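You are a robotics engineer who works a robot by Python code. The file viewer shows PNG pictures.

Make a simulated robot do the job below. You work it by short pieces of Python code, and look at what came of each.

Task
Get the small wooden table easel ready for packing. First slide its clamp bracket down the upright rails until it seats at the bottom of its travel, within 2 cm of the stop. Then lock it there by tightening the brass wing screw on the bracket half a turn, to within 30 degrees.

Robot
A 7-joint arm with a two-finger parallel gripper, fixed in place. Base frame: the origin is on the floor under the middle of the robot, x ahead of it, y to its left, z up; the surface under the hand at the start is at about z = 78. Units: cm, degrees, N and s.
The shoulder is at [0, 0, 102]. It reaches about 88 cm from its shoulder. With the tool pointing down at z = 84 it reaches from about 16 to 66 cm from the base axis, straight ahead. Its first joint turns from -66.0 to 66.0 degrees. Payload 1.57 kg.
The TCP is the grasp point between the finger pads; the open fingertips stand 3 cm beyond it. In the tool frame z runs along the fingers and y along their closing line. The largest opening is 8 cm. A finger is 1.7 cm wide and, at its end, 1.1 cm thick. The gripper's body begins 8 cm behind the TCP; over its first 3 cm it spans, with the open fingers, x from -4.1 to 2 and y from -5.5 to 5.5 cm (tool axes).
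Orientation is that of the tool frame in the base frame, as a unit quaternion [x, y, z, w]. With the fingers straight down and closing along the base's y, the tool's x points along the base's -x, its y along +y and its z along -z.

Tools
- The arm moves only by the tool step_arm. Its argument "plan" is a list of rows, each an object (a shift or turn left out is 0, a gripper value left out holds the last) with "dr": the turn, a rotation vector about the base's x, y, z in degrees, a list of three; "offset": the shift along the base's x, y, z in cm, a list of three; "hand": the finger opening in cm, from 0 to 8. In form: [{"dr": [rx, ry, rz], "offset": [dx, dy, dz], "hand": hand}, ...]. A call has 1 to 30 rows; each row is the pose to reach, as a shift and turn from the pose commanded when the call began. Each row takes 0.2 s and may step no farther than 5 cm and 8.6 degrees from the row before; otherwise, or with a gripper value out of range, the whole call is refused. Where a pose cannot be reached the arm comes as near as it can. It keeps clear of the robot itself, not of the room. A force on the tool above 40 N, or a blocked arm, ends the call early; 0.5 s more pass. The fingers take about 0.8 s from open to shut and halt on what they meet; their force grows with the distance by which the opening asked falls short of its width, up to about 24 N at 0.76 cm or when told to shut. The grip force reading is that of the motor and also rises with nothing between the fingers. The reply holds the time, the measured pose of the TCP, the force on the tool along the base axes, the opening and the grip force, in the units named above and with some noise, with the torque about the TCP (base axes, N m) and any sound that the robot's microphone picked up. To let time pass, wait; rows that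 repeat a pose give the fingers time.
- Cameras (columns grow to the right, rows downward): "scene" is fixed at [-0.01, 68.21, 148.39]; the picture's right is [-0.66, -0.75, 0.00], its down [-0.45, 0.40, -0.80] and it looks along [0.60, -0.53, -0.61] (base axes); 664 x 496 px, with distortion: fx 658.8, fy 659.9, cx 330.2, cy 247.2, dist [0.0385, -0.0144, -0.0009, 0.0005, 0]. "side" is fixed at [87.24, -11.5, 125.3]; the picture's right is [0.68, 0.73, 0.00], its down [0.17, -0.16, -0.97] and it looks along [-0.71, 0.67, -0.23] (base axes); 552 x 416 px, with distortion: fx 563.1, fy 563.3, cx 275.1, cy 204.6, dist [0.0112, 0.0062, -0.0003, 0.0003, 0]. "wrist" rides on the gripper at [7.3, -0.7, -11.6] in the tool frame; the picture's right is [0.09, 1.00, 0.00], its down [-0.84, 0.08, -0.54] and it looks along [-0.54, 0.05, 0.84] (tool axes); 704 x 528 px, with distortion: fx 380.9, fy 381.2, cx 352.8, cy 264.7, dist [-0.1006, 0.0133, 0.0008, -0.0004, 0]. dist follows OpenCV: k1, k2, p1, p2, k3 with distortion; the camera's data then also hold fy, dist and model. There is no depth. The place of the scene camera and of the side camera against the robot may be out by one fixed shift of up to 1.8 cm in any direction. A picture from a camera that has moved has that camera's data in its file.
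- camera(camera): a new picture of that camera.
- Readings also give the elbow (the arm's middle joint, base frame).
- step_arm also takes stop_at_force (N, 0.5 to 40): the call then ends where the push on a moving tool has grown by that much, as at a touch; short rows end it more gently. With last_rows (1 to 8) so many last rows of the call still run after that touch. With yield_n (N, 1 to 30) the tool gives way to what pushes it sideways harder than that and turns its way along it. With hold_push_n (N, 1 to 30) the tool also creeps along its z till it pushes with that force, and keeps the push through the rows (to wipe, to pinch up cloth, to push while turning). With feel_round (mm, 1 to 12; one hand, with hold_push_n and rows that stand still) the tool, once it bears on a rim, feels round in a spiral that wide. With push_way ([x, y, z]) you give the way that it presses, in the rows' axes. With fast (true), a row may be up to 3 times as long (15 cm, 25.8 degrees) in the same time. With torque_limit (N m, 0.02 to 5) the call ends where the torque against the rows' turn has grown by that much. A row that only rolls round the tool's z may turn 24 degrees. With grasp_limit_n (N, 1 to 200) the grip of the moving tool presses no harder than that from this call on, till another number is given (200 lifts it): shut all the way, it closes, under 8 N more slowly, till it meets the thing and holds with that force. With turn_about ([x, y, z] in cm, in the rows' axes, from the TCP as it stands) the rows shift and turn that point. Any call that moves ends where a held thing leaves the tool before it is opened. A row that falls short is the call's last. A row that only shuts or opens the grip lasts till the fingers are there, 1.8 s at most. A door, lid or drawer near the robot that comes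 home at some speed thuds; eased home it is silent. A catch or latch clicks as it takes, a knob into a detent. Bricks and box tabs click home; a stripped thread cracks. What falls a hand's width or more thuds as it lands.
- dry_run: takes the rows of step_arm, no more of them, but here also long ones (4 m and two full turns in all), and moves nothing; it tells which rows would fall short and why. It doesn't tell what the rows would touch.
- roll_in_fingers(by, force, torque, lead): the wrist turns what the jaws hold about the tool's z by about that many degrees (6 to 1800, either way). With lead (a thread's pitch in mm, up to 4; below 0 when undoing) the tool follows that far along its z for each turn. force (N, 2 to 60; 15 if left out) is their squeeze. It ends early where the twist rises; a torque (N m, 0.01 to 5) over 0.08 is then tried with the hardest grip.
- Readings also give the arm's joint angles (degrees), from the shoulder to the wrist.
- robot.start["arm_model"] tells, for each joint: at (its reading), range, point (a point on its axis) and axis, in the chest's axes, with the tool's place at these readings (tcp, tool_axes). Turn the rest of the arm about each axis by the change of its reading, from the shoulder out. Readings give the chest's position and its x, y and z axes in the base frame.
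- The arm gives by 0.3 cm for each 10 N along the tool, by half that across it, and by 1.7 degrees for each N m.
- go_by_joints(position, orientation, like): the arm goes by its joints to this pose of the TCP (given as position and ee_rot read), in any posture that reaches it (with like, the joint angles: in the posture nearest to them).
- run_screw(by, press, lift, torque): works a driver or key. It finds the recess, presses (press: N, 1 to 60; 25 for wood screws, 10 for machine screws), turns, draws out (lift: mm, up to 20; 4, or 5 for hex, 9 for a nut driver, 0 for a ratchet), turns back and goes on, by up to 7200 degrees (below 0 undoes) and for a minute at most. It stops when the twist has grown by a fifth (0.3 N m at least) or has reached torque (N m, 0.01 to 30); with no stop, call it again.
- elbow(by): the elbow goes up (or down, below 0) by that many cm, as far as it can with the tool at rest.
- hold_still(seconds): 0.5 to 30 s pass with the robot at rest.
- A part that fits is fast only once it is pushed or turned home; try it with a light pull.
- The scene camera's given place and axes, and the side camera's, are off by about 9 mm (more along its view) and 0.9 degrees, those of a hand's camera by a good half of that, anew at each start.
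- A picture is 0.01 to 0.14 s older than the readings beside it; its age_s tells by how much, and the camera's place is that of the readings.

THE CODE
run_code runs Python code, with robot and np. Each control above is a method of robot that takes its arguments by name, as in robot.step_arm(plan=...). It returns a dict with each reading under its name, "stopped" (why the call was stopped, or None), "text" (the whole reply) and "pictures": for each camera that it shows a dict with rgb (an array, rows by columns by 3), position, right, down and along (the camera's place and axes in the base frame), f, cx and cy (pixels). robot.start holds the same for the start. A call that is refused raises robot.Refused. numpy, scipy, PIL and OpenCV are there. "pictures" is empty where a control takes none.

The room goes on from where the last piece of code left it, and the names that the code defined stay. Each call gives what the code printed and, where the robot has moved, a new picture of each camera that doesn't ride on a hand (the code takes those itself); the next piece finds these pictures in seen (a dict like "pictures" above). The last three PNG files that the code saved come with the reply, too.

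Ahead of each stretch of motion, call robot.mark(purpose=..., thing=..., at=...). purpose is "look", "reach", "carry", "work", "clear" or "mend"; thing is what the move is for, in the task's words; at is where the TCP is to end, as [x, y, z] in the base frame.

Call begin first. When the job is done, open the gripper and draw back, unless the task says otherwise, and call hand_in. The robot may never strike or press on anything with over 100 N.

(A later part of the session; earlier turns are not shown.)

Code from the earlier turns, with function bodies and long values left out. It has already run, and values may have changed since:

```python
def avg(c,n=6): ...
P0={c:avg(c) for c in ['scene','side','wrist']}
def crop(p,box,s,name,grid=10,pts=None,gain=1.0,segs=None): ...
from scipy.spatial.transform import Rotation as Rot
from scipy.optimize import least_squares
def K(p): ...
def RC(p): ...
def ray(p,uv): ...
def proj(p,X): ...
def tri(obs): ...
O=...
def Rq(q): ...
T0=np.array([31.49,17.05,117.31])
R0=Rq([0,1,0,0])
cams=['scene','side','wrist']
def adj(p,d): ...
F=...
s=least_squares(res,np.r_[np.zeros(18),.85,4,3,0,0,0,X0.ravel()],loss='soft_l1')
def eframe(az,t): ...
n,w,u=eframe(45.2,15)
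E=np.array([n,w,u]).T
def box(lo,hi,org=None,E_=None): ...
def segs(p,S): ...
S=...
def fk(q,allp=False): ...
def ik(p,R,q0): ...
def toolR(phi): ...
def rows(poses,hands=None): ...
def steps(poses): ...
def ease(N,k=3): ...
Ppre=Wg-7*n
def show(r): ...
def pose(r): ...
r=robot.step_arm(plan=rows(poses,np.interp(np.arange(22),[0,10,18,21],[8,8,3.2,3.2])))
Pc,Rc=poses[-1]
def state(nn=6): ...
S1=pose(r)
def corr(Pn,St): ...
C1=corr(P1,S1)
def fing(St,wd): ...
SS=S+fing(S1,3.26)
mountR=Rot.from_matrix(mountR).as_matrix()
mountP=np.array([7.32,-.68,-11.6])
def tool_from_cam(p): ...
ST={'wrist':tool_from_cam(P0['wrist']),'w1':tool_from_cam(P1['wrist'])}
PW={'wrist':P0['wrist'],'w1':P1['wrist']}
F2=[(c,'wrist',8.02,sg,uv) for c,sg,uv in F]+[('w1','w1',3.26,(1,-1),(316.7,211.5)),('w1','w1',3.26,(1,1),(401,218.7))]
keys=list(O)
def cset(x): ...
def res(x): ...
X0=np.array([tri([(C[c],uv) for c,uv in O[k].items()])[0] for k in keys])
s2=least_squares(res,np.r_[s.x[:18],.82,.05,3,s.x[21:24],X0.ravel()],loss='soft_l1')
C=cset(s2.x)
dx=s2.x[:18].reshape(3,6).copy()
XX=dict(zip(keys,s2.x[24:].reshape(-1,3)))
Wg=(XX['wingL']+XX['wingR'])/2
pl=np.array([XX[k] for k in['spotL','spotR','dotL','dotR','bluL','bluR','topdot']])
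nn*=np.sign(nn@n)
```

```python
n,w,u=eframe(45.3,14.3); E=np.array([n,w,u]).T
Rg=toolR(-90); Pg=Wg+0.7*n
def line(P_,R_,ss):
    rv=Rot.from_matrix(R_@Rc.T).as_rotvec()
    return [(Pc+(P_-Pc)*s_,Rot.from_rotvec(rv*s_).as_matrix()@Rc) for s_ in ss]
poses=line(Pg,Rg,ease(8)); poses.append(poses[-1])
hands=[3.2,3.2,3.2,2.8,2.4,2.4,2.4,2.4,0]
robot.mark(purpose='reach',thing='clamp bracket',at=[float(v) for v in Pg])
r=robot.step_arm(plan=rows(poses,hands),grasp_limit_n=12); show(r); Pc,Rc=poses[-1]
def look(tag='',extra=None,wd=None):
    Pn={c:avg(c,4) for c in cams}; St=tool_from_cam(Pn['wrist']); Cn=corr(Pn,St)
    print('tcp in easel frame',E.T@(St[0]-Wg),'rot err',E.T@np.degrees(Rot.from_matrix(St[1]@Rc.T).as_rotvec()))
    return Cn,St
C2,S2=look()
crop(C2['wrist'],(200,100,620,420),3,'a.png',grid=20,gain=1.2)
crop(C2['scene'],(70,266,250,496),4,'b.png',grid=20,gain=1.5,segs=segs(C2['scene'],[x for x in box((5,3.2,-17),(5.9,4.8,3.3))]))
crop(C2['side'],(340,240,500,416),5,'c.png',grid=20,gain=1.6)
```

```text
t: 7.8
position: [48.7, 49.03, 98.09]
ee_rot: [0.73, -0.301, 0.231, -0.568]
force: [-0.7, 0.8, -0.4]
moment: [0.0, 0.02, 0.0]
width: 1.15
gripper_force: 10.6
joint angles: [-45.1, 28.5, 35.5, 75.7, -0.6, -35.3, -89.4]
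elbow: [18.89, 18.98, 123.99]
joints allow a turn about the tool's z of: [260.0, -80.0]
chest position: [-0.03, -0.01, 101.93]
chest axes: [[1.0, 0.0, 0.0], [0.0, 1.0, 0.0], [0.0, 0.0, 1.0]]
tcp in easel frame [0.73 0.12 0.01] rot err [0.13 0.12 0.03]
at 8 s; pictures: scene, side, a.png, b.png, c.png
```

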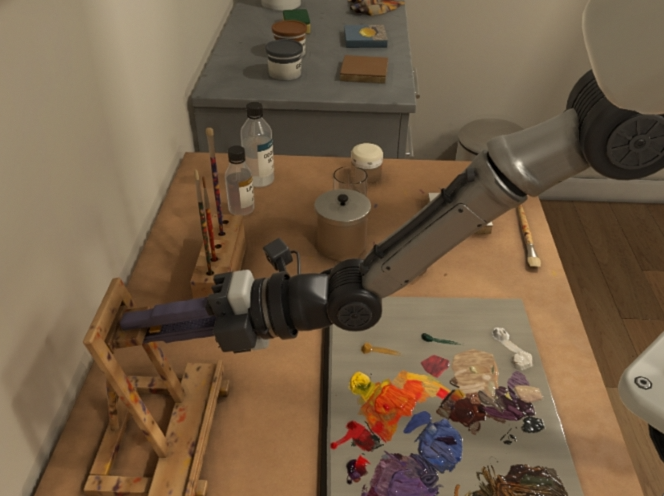

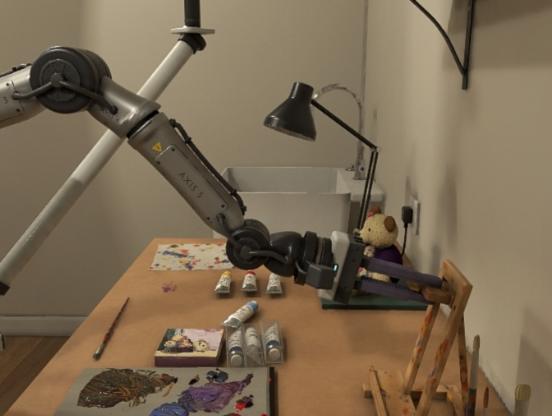

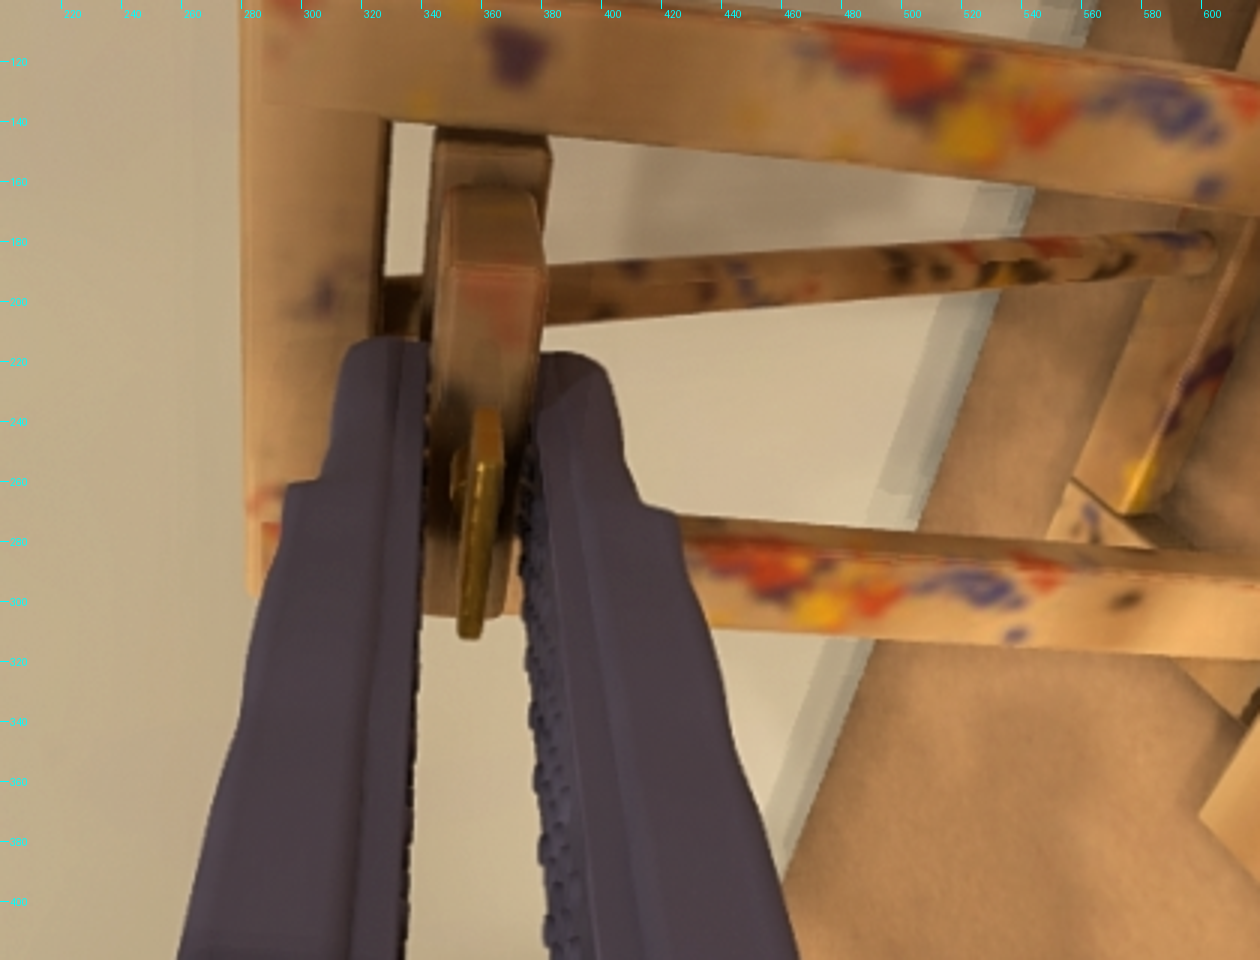

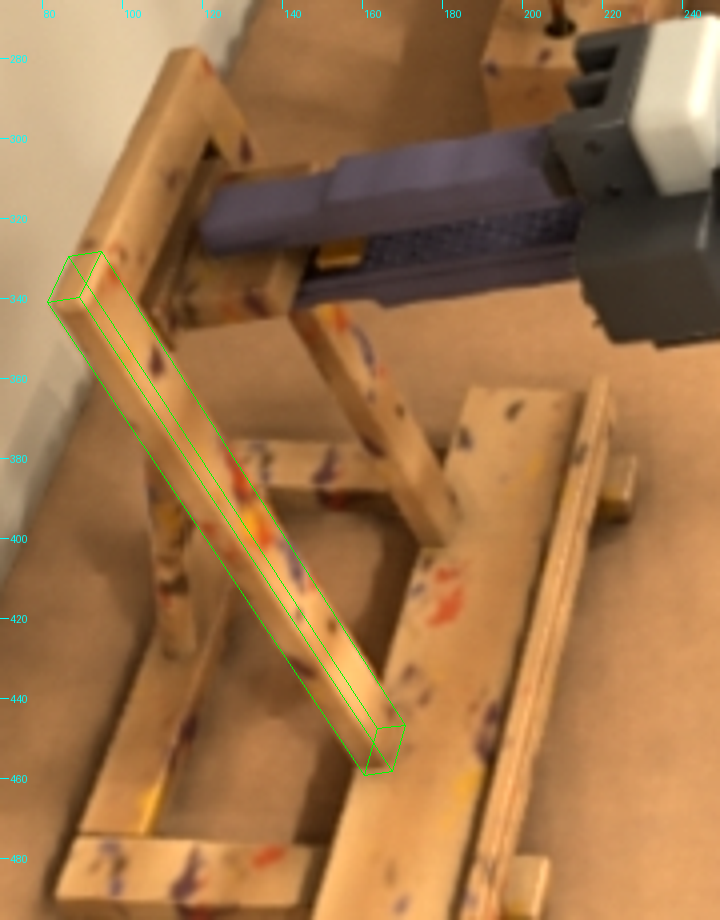

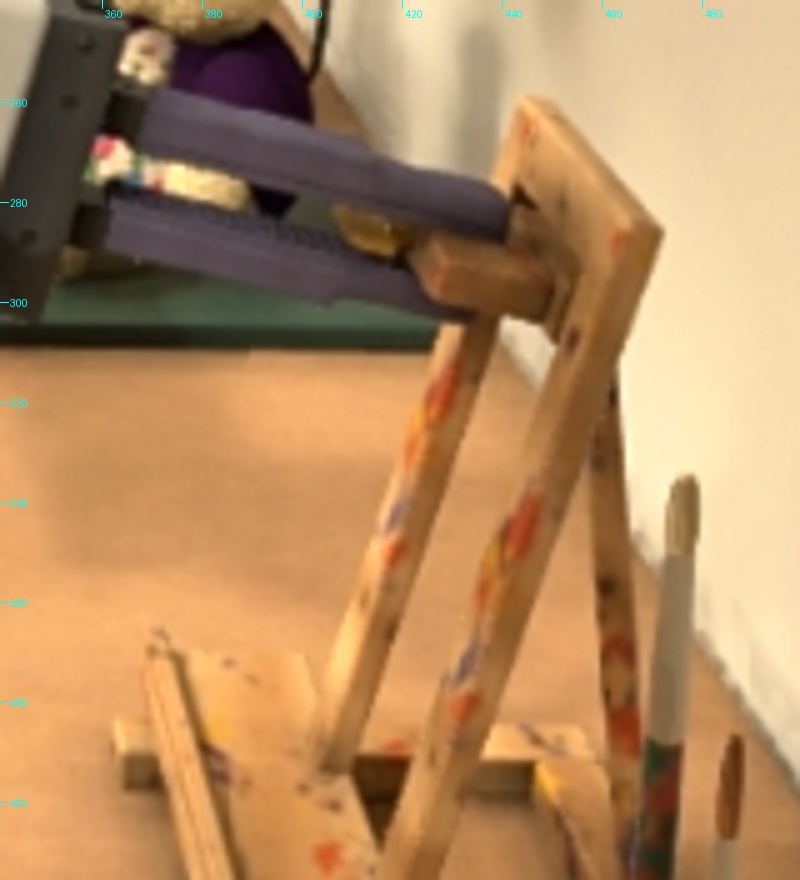

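```python
robot.mark(purpose='work',thing='clamp bracket',at=[float(v) for v in Pg-14*u])
poses=line(Pg-6*u,Rg,ease(14,2))
r=robot.step_arm(plan=rows(poses),stop_at_force=12); show(r)
if not r['stopped']: Pc,Rc=poses[-1]
print('F easel',E.T@r['force'])
C3,S3=look()
crop(C3['wrist'],(100,60,704,420),2,'a.png',grid=20,gain=1.2)
crop(C3['scene'],(70,266,250,496),4,'b.png',grid=20,gain=1.5,segs=segs(C3['scene'],[x for x in box((5,3.2,-17),(5.9,4.8,3.3))]))
```

```text
t: 11.0
position: [47.57, 47.9, 92.24]
ee_rot: [0.729, -0.3, 0.233, -0.57]
force: [-0.1, -0.7, 0.6]
moment: [-0.01, -0.07, 0.05]
width: 1.15
gripper_force: 11.3
joint angles: [-45.0, 33.5, 36.7, 78.5, -0.6, -44.7, -89.5]
elbow: [20.22, 20.31, 121.02]
joints allow a turn about the tool's z of: [260.0, -80.0]
chest position: [-0.03, -0.01, 101.93]
chest axes: [[1.0, 0.0, 0.0], [0.0, 1.0, 0.0], [0.0, 0.0, 1.0]]
F easel [-0.7  -0.42  0.44]
tcp in easel frame [ 0.79  0.09 -6.09] rot err [ 0.1  -0.18  0.02]
at 11 s; pictures: scene, side, a.png, b.png
```

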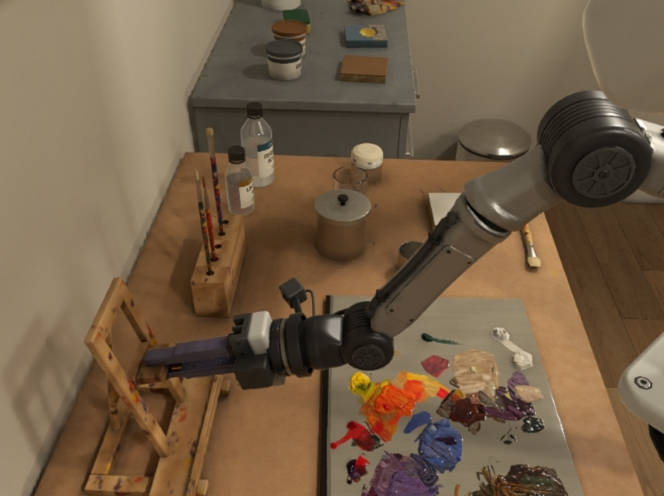

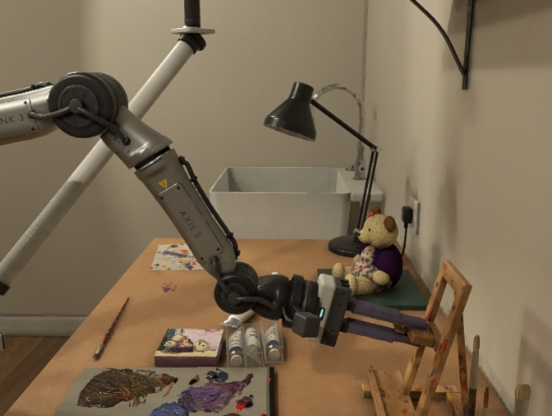

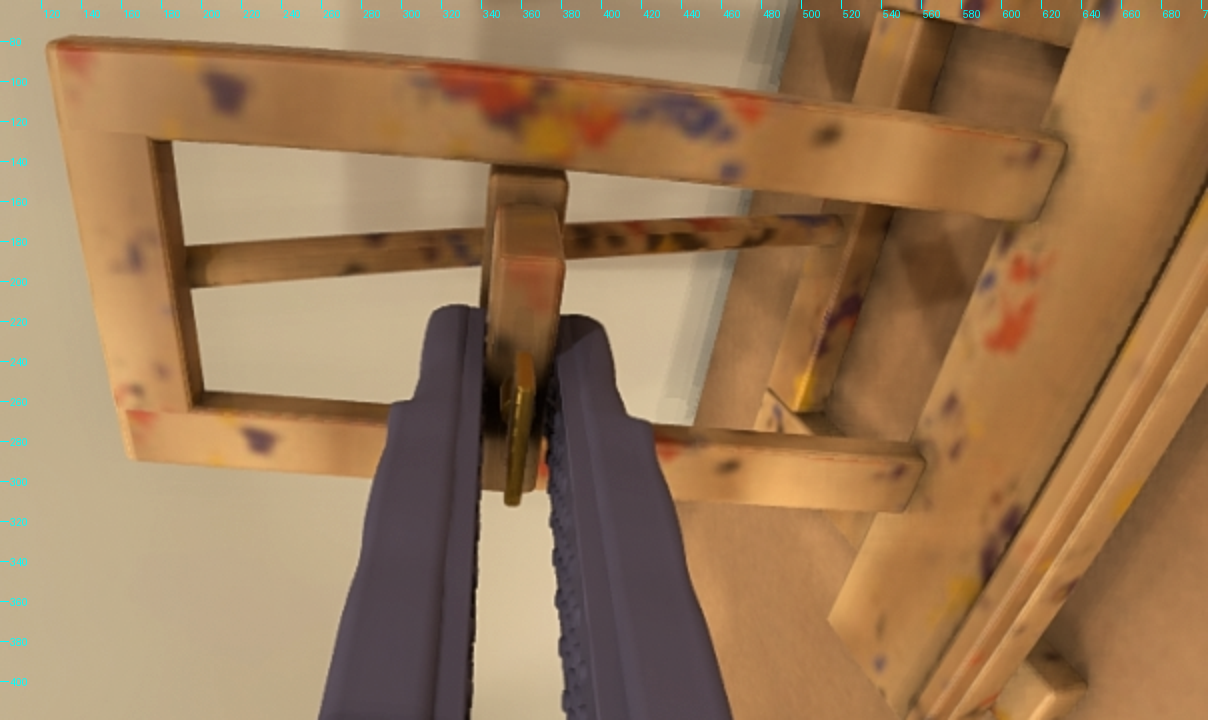

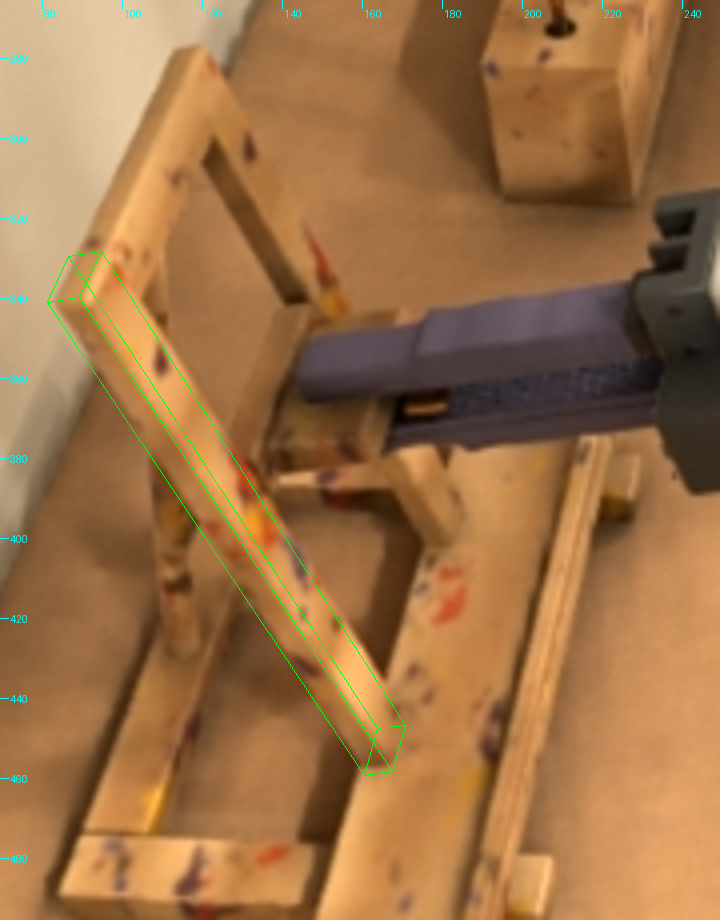

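```python
poses=line(Pg-14.7*u,Rg,np.arange(1,31)/30)
r=robot.step_arm(plan=rows(poses),stop_at_force=6); show(r)
if not r['stopped']: Pc,Rc=poses[-1]
print('F easel',E.T@r['force'])
C4,S4=look()
crop(C4['wrist'],(100,60,704,420),2,'a.png',grid=20,gain=1.2)
crop(C4['scene'],(70,266,350,496),4,'b.png',grid=20,gain=1.5,segs=segs(C4['scene'],[x for x in box((5,3.2,-17),(5.9,4.8,3.3))]))
crop(C4['side'],(240,270,500,416),4,'c.png',grid=20,gain=1.6)
```

```text
t: 14.3
position: [47.19, 47.31, 89.33]
ee_rot: [0.729, -0.299, 0.233, -0.57]
force: [-0.6, 0.8, 0.9]
moment: [0.05, -0.02, -0.01]
width: 1.15
gripper_force: 11.0
joint angles: [-45.0, 35.8, 38.8, 78.0, -0.6, -48.7, -89.6]
elbow: [20.57, 20.64, 119.08]
joints allow a turn about the tool's z of: [260.0, -80.0]
chest position: [-0.03, -0.01, 101.93]
chest axes: [[1.0, 0.0, 0.0], [0.0, 1.0, 0.0], [0.0, 0.0, 1.0]]
stopped in row 14: the force on the tool changed by as much as was asked; the commanded pose now lies on the row's line, as far along as the tool got
F easel [-0.08  0.99  0.91]
tcp in easel frame [ 0.53  0.14 -9.05] rot err [ 0.11 -0.39  0.16]
at 14 s; pictures: scene, side, a.png, b.png, c.png
```

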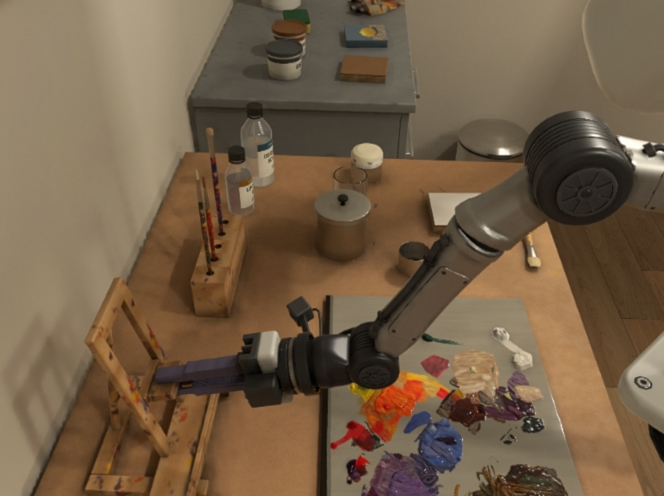

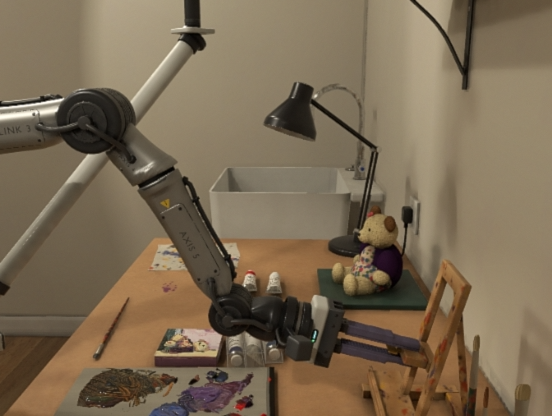

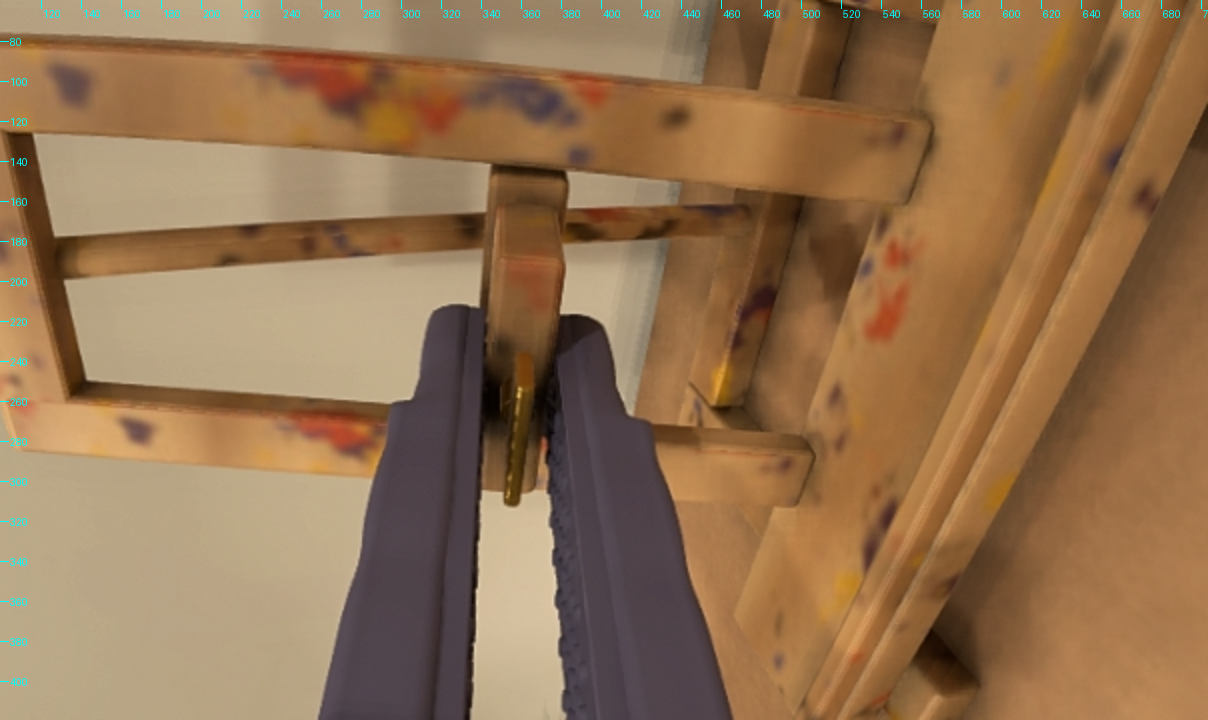

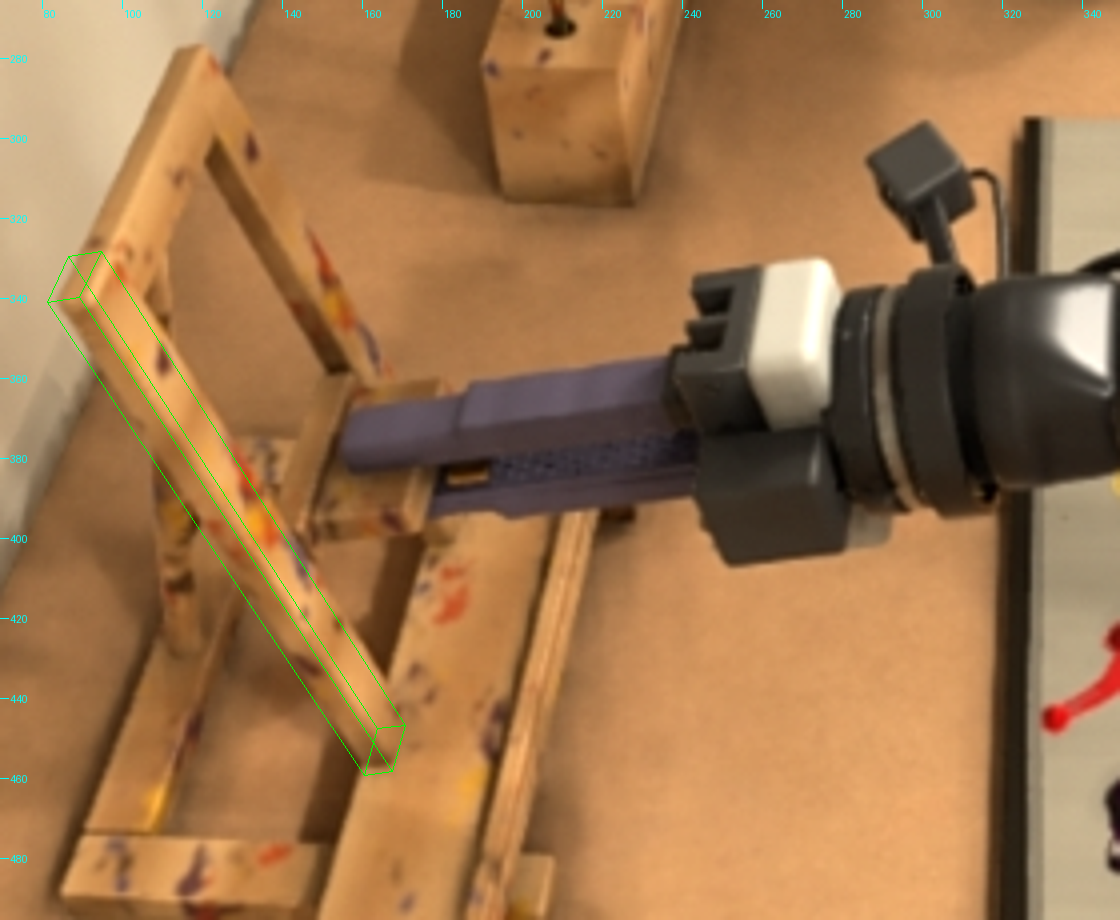

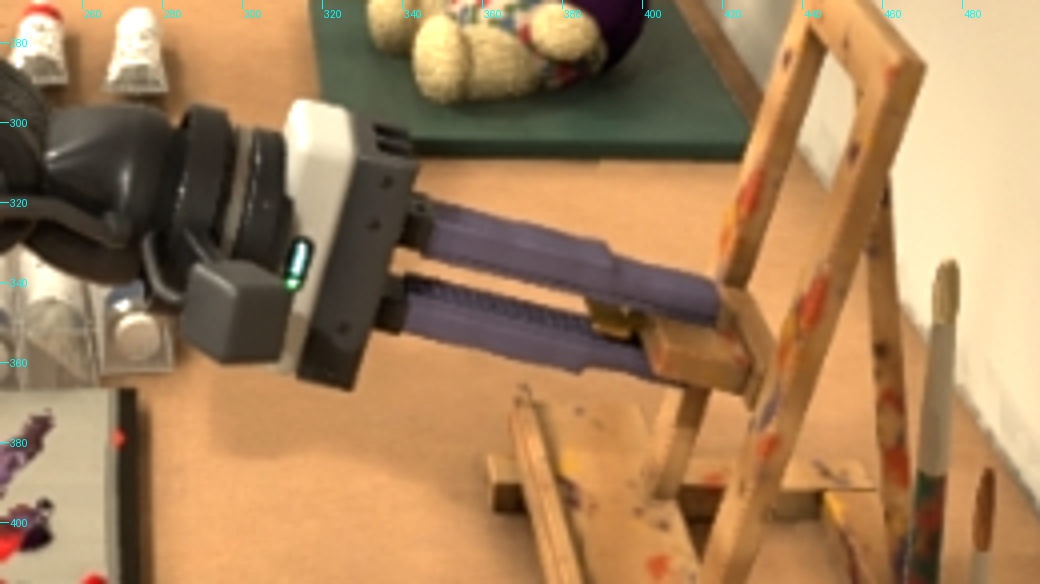

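```python
Pc=Pg-9.05*u; Rc=Rg
robot.mark(purpose='work',thing='clamp bracket',at=[float(v) for v in Pc])
poses=line(Pc-2.4*u,Rg,np.arange(1,17)/16)
r=robot.step_arm(plan=rows(poses),stop_at_force=14); show(r)
if not r['stopped']: Pc,Rc=poses[-1]
print('F easel',E.T@r['force'])
C5,S5=look()
crop(C5['wrist'],(100,60,704,420),2,'a.png',grid=20,gain=1.2)
crop(C5['scene'],(70,266,350,496),4,'b.png',grid=20,gain=1.5,segs=segs(C5['scene'],[x for x in box((5,3.2,-17),(5.9,4.8,3.3))]))
```

```text
t: 16.8
position: [47.2, 47.31, 89.32]
ee_rot: [0.727, -0.299, 0.234, -0.572]
force: [0.1, -0.6, 2.9]
moment: [0.03, -0.05, -0.01]
width: 1.15
gripper_force: 10.6
joint angles: [-45.0, 35.9, 38.9, 77.9, -0.6, -48.9, -89.7]
elbow: [20.57, 20.64, 119.08]
joints allow a turn about the tool's z of: [260.0, -80.0]
chest position: [-0.03, -0.01, 101.93]
chest axes: [[1.0, 0.0, 0.0], [0.0, 1.0, 0.0], [0.0, 0.0, 1.0]]
stopped in row 10: the force on the tool changed by as much as was asked; the commanded pose now lies on the row's line, as far along as the tool got
F easel [-1.06 -0.49  2.72]
tcp in easel frame [ 0.53  0.15 -9.06] rot err [ 0.04 -0.54  0.15]
at 17 s; pictures: scene, side, a.png, b.png
```

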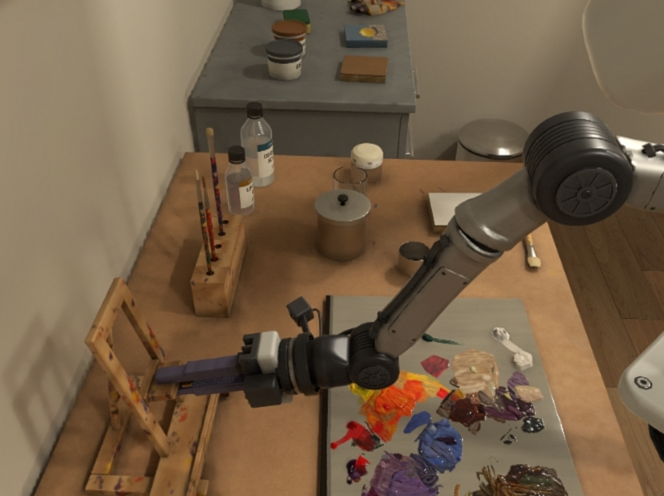

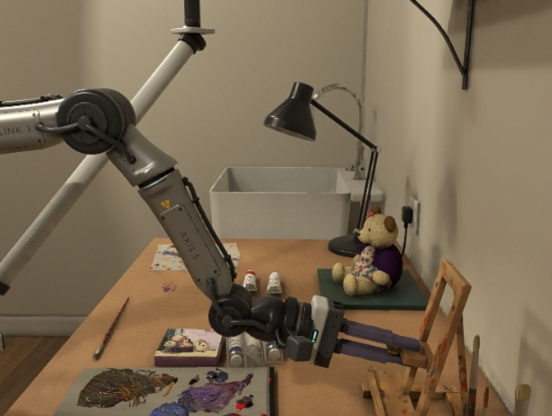

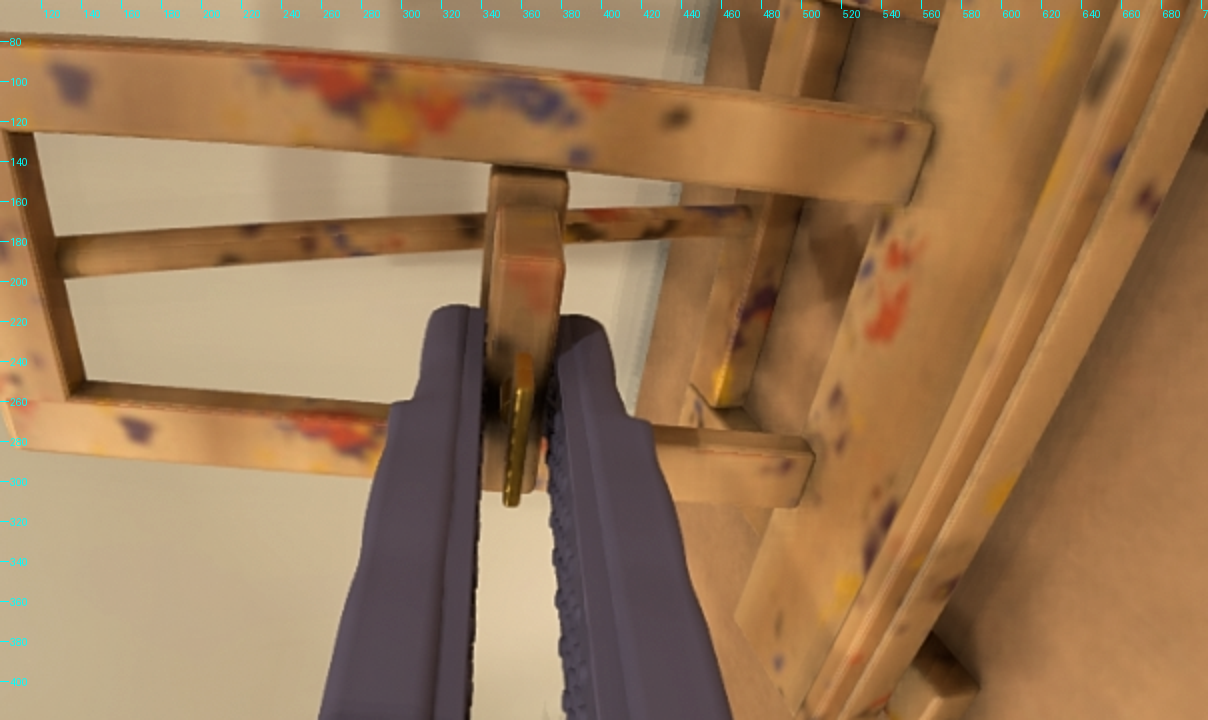

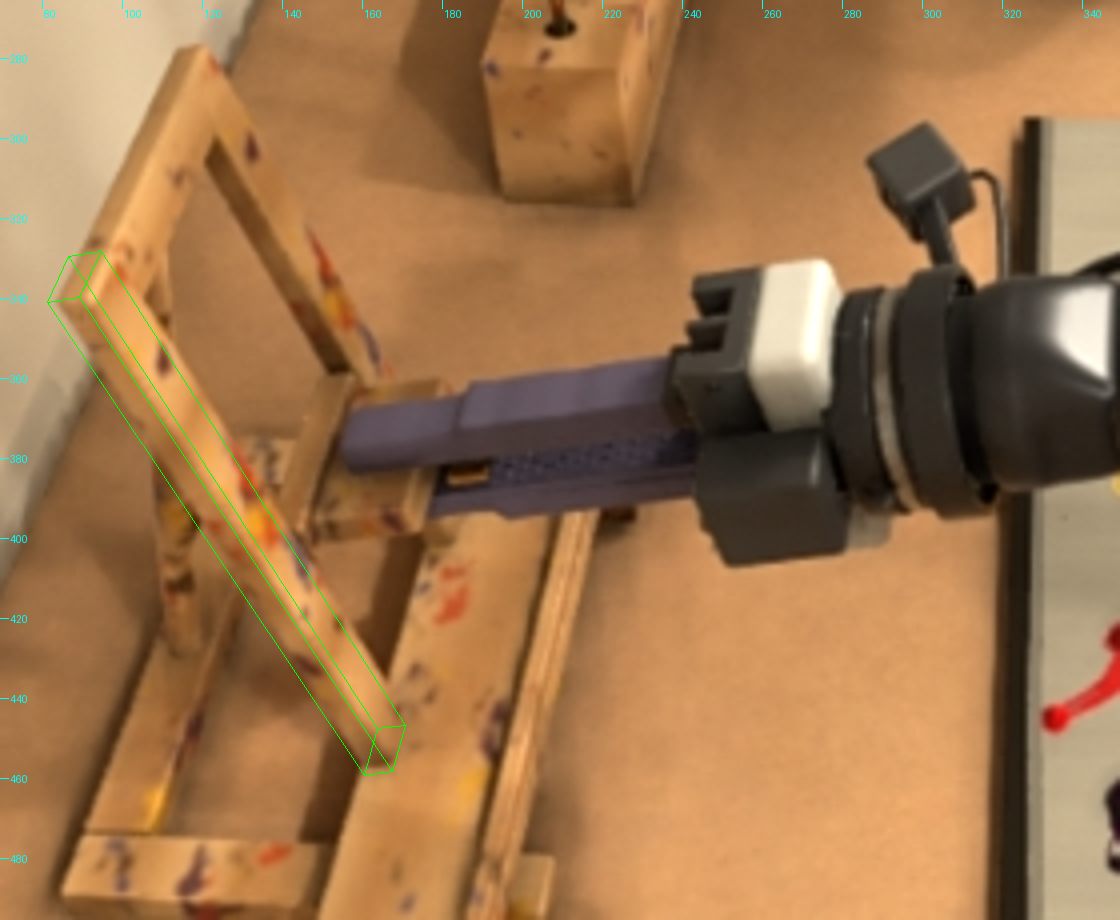

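```python
W5=S5[0]+E@np.array([-.73,-.12,-.01])
Sw=box((0,-1.2,-.16),(1.2,1.2,.16),W5,E)+box((1.93,-2.5,-.55),(4.7,2.5,.55),W5,E)
crop(C5['wrist'],(310,150,420,330),6,'a.png',grid=10,gain=1.7,segs=segs(C5['wrist'],Sw+fing(S5,1.15)))
crop(C5['wrist'],(310,150,420,330),6,'b.png',grid=10,gain=1.7)
crop(C5['scene'],(135,350,225,410),10,'c.png',grid=10,gain=1.7,segs=segs(C5['scene'],Sw))
Pc=Pg-9.08*u
Pw=Pc+E@np.array([-.73-1.95,-.12,0])
tp=[(Pw,Rg)]+[(Pw,Rot.from_rotvec(n*np.radians(a)).as_matrix()@Rg) for a in np.arange(20,181,20)]
print(robot.dry_run(plan=rows(tp))['text'])
print([ (p+R@mountP)[2].round(1) for p,R in tp])
```

```text
every row is in reach
[np.float64(93.5), np.float64(91.0), np.float64(88.8), np.float64(87.0), np.float64(85.9), np.float64(85.7), np.float64(86.3), np.float64(87.7), np.float64(89.8), np.float64(92.2)]
at 17 s; pictures: scene, side, a.png, b.png, c.png
```

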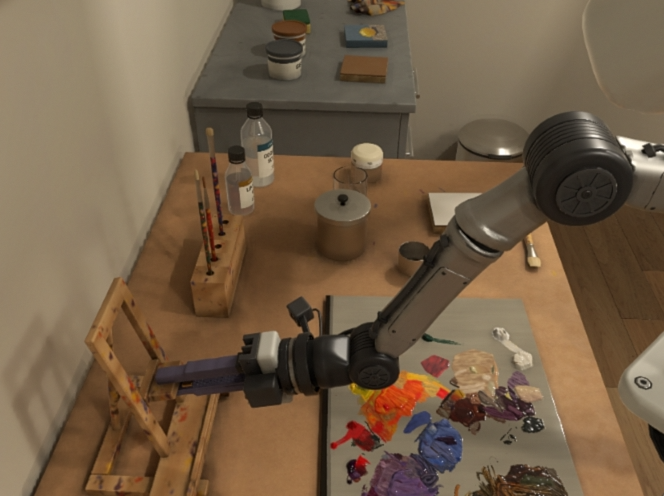

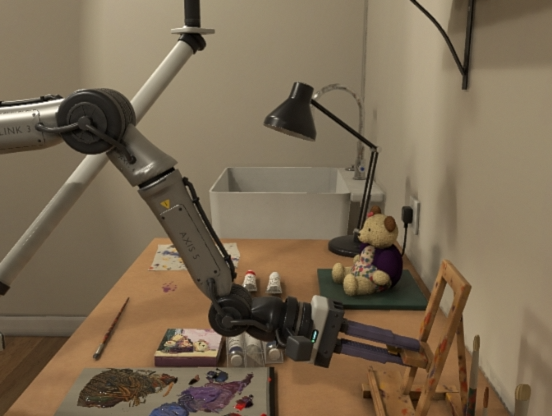

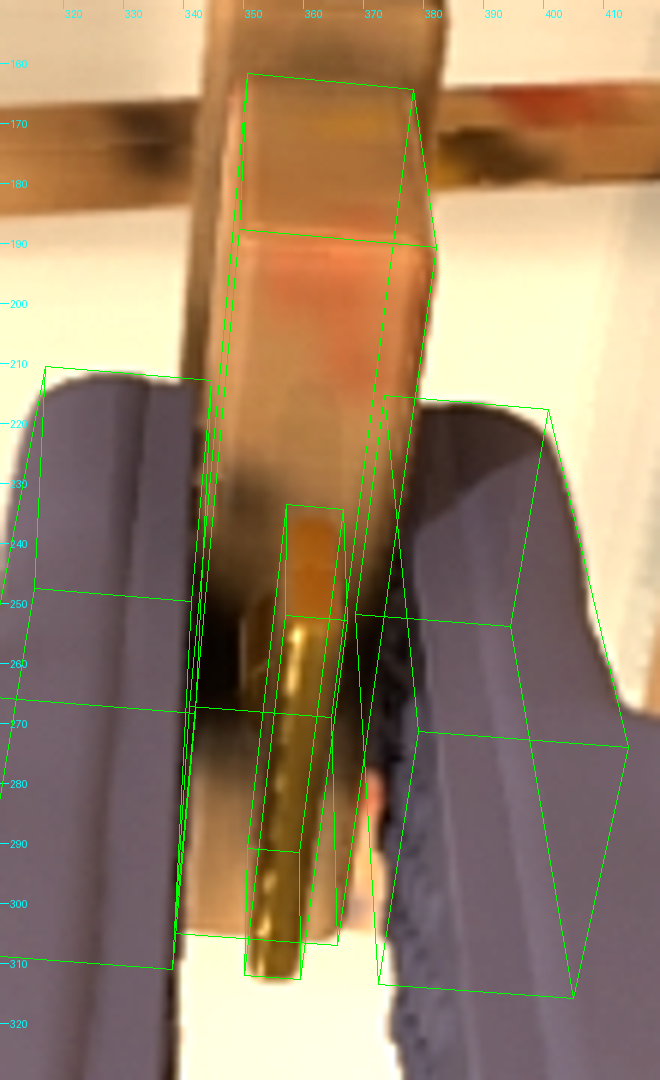

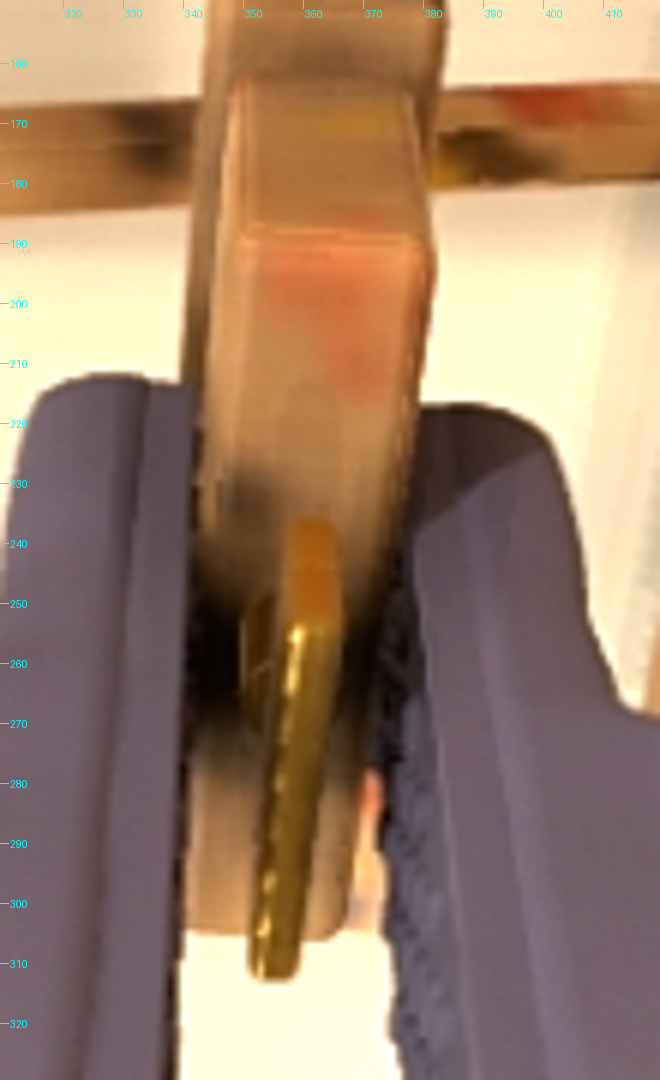

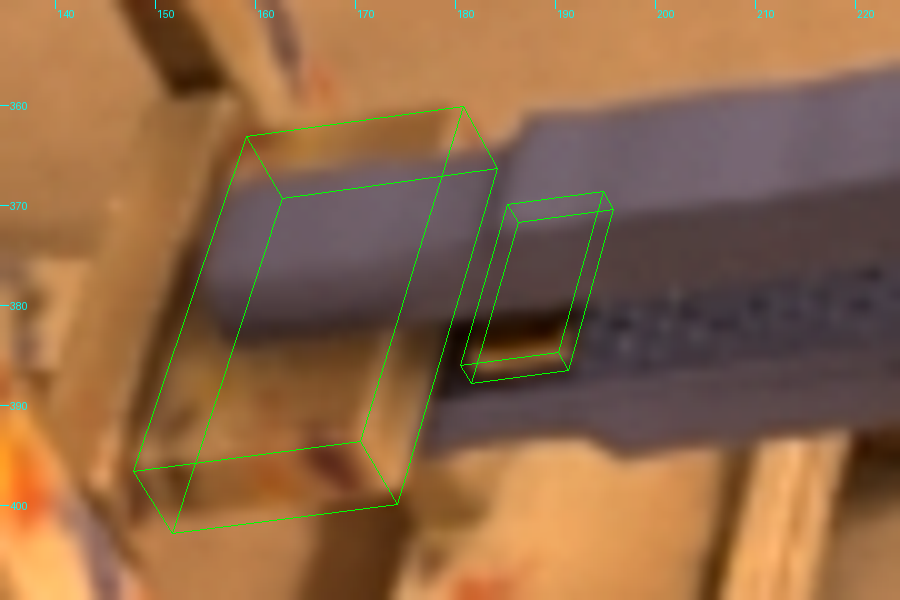

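```python
Pw=Pc+E@np.array([-2.72,-.1,0])
robot.mark(purpose='reach',thing='brass wing screw',at=[float(v) for v in W5-1.95*n])
poses=[(Pc,Rc)]+line(Pw,Rg,ease(4,2))
r=robot.step_arm(plan=rows(poses,[1.9]*5)); show(r); Pc,Rc=poses[-1]
C6,S6=look(); print('tcp rel wing',E.T@(S6[0]-W5))
crop(C6['wrist'],(300,130,430,310),6,'a.png',grid=10,gain=1.5,segs=segs(C6['wrist'],Sw+fing(S6,1.9)))
crop(C6['scene'],(135,350,225,410),10,'b.png',grid=10,gain=1.7,segs=segs(C6['scene'],Sw))
crop(C6['side'],(350,320,450,380),10,'c.png',grid=10,gain=1.7,segs=segs(C6['side'],Sw))
```

```text
t: 18.4
position: [45.44, 45.3, 89.94]
ee_rot: [0.731, -0.299, 0.233, -0.568]
force: [-0.3, -0.6, 0.0]
moment: [0.0, 0.02, -0.01]
width: 1.85
gripper_force: 0.1
joint angles: [-44.7, 31.3, 41.2, 82.9, -0.9, -51.2, -89.6]
elbow: [20.08, 19.79, 120.5]
joints allow a turn about the tool's z of: [260.0, -80.0]
chest position: [-0.03, -0.01, 101.93]
chest axes: [[1.0, 0.0, 0.0], [0.0, 1.0, 0.0], [0.0, 0.0, 1.0]]
tcp in easel frame [-2.02 -0.25 -9.11] rot err [ 0.05 -0.05  0.09]
tcp rel wing [-1.82 -0.28 -0.04]
at 18 s; pictures: scene, side, a.png, b.png, c.png
```

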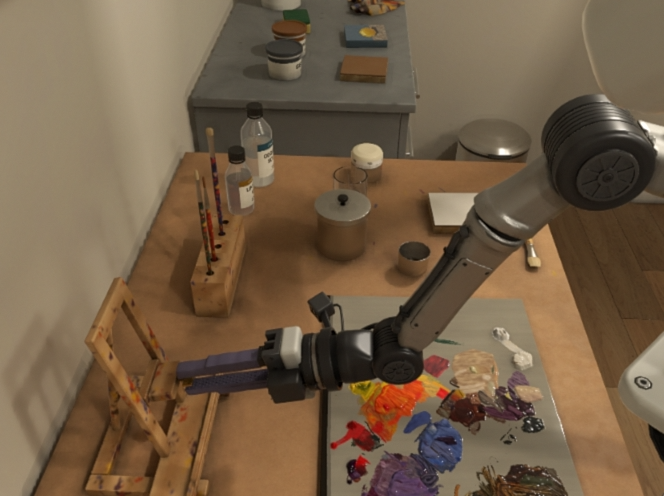

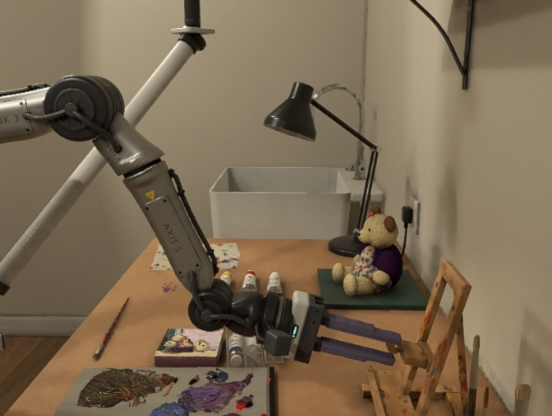

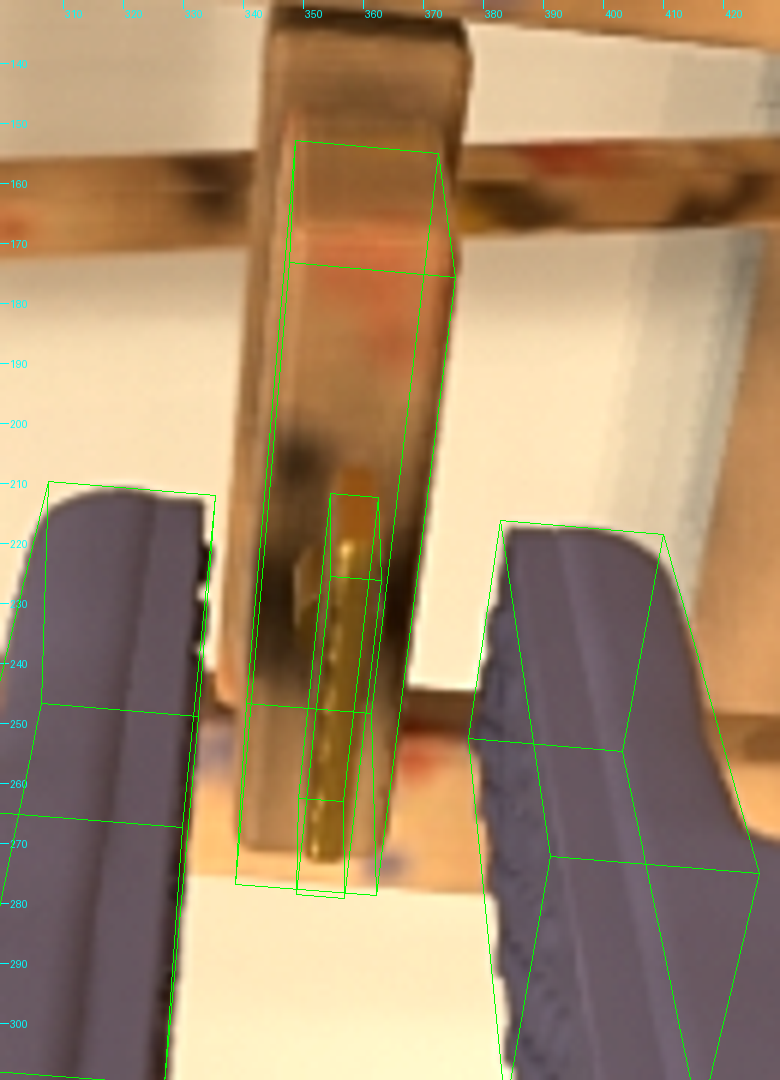

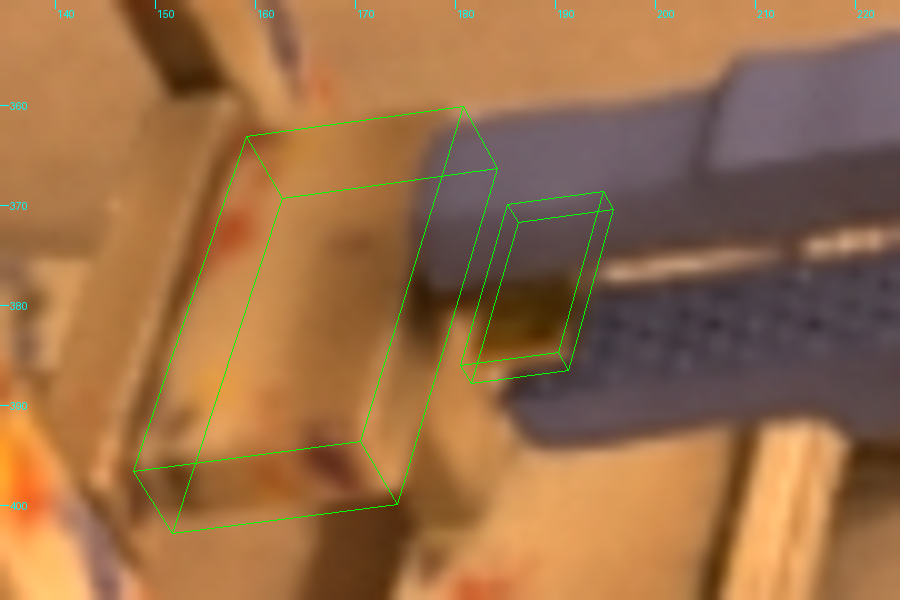

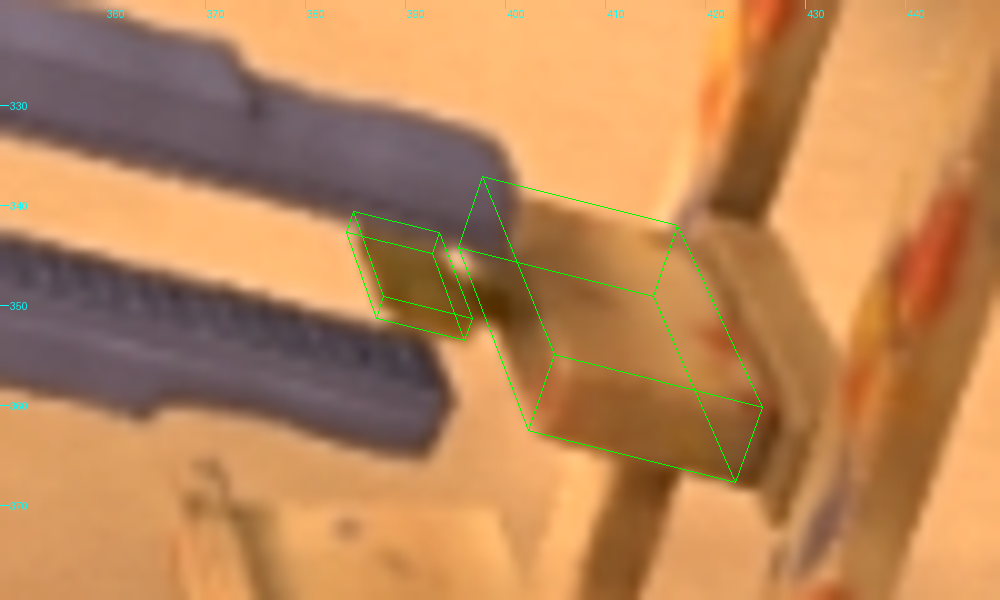

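```python
def blob(p,uv,rad=7):
    g=p['rgb'].astype(float)[...,0]; x,y=map(lambda v:int(round(v)),uv)
    for it in range(3):
        a=g[y-rad:y+rad+1,x-rad:x+rad+1]; wt=np.clip(np.percentile(a,75)-a-0.35*(np.percentile(a,75)-a.min()),0,None)
        yy,xx=np.mgrid[y-rad:y+rad+1,x-rad:x+rad+1]; c=np.array([(wt*xx).sum(),(wt*yy).sum()])/wt.sum(); x,y=map(lambda v:int(round(v)),c)
    return c
def fitshift(Cn,St,Wref,extra):
    p=Cn['wrist']; ob=[]
    for k,rad in(('spotL',13),('spotR',8),('dotL',9),('dotR',7),('bluR',5),('shdot',5)):
        X=XX[k]-0.2*n; uv=proj(p,X)[0]
        if 20<uv[0]<680 and k not in extra.get('skip',()): ob.append((k,X,blob(p,uv,rad)))
    def f(d): return np.ravel([proj(p,X+E@d)[0]-uv for k,X,uv in ob])
    s_=least_squares(f,np.zeros(3)); print([o[0] for o in ob],s_.x,s_.fun); return ob
o5=fitshift(C5,S5,W5,dict(skip=('bluR','dotR')));o6=fitshift(C6,S6,W5,dict(skip=('bluR','dotR')))
crop(C6['wrist'],(100,60,604,420),2,'a.png',grid=20,gain=1.2,pts=[o[2] for o in o6])
crop(C6['scene'],(160,350,260,410),10,'b.png',grid=10,gain=1.7,segs=segs(C6['scene'],fing(S6,1.9)))
crop(C6['side'],(350,320,450,380),10,'c.png',grid=10,gain=1.7,segs=segs(C6['side'],fing(S6,1.9)))
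```

```text
['spotL', 'spotR', 'dotL', 'shdot'] [-0.11  0.01 -0.01] [ 0.31 -0.46 -0.28  1.32 -0.07 -0.1  -0.07 -0.71]
['spotL', 'spotR', 'dotL', 'shdot'] [ 0.   -0.21 -0.01] [ 0.37 -0.42 -0.08  1.11 -0.19 -0.29 -0.15 -0.28]
at 18 s; pictures: a.png, b.png, c.png
```

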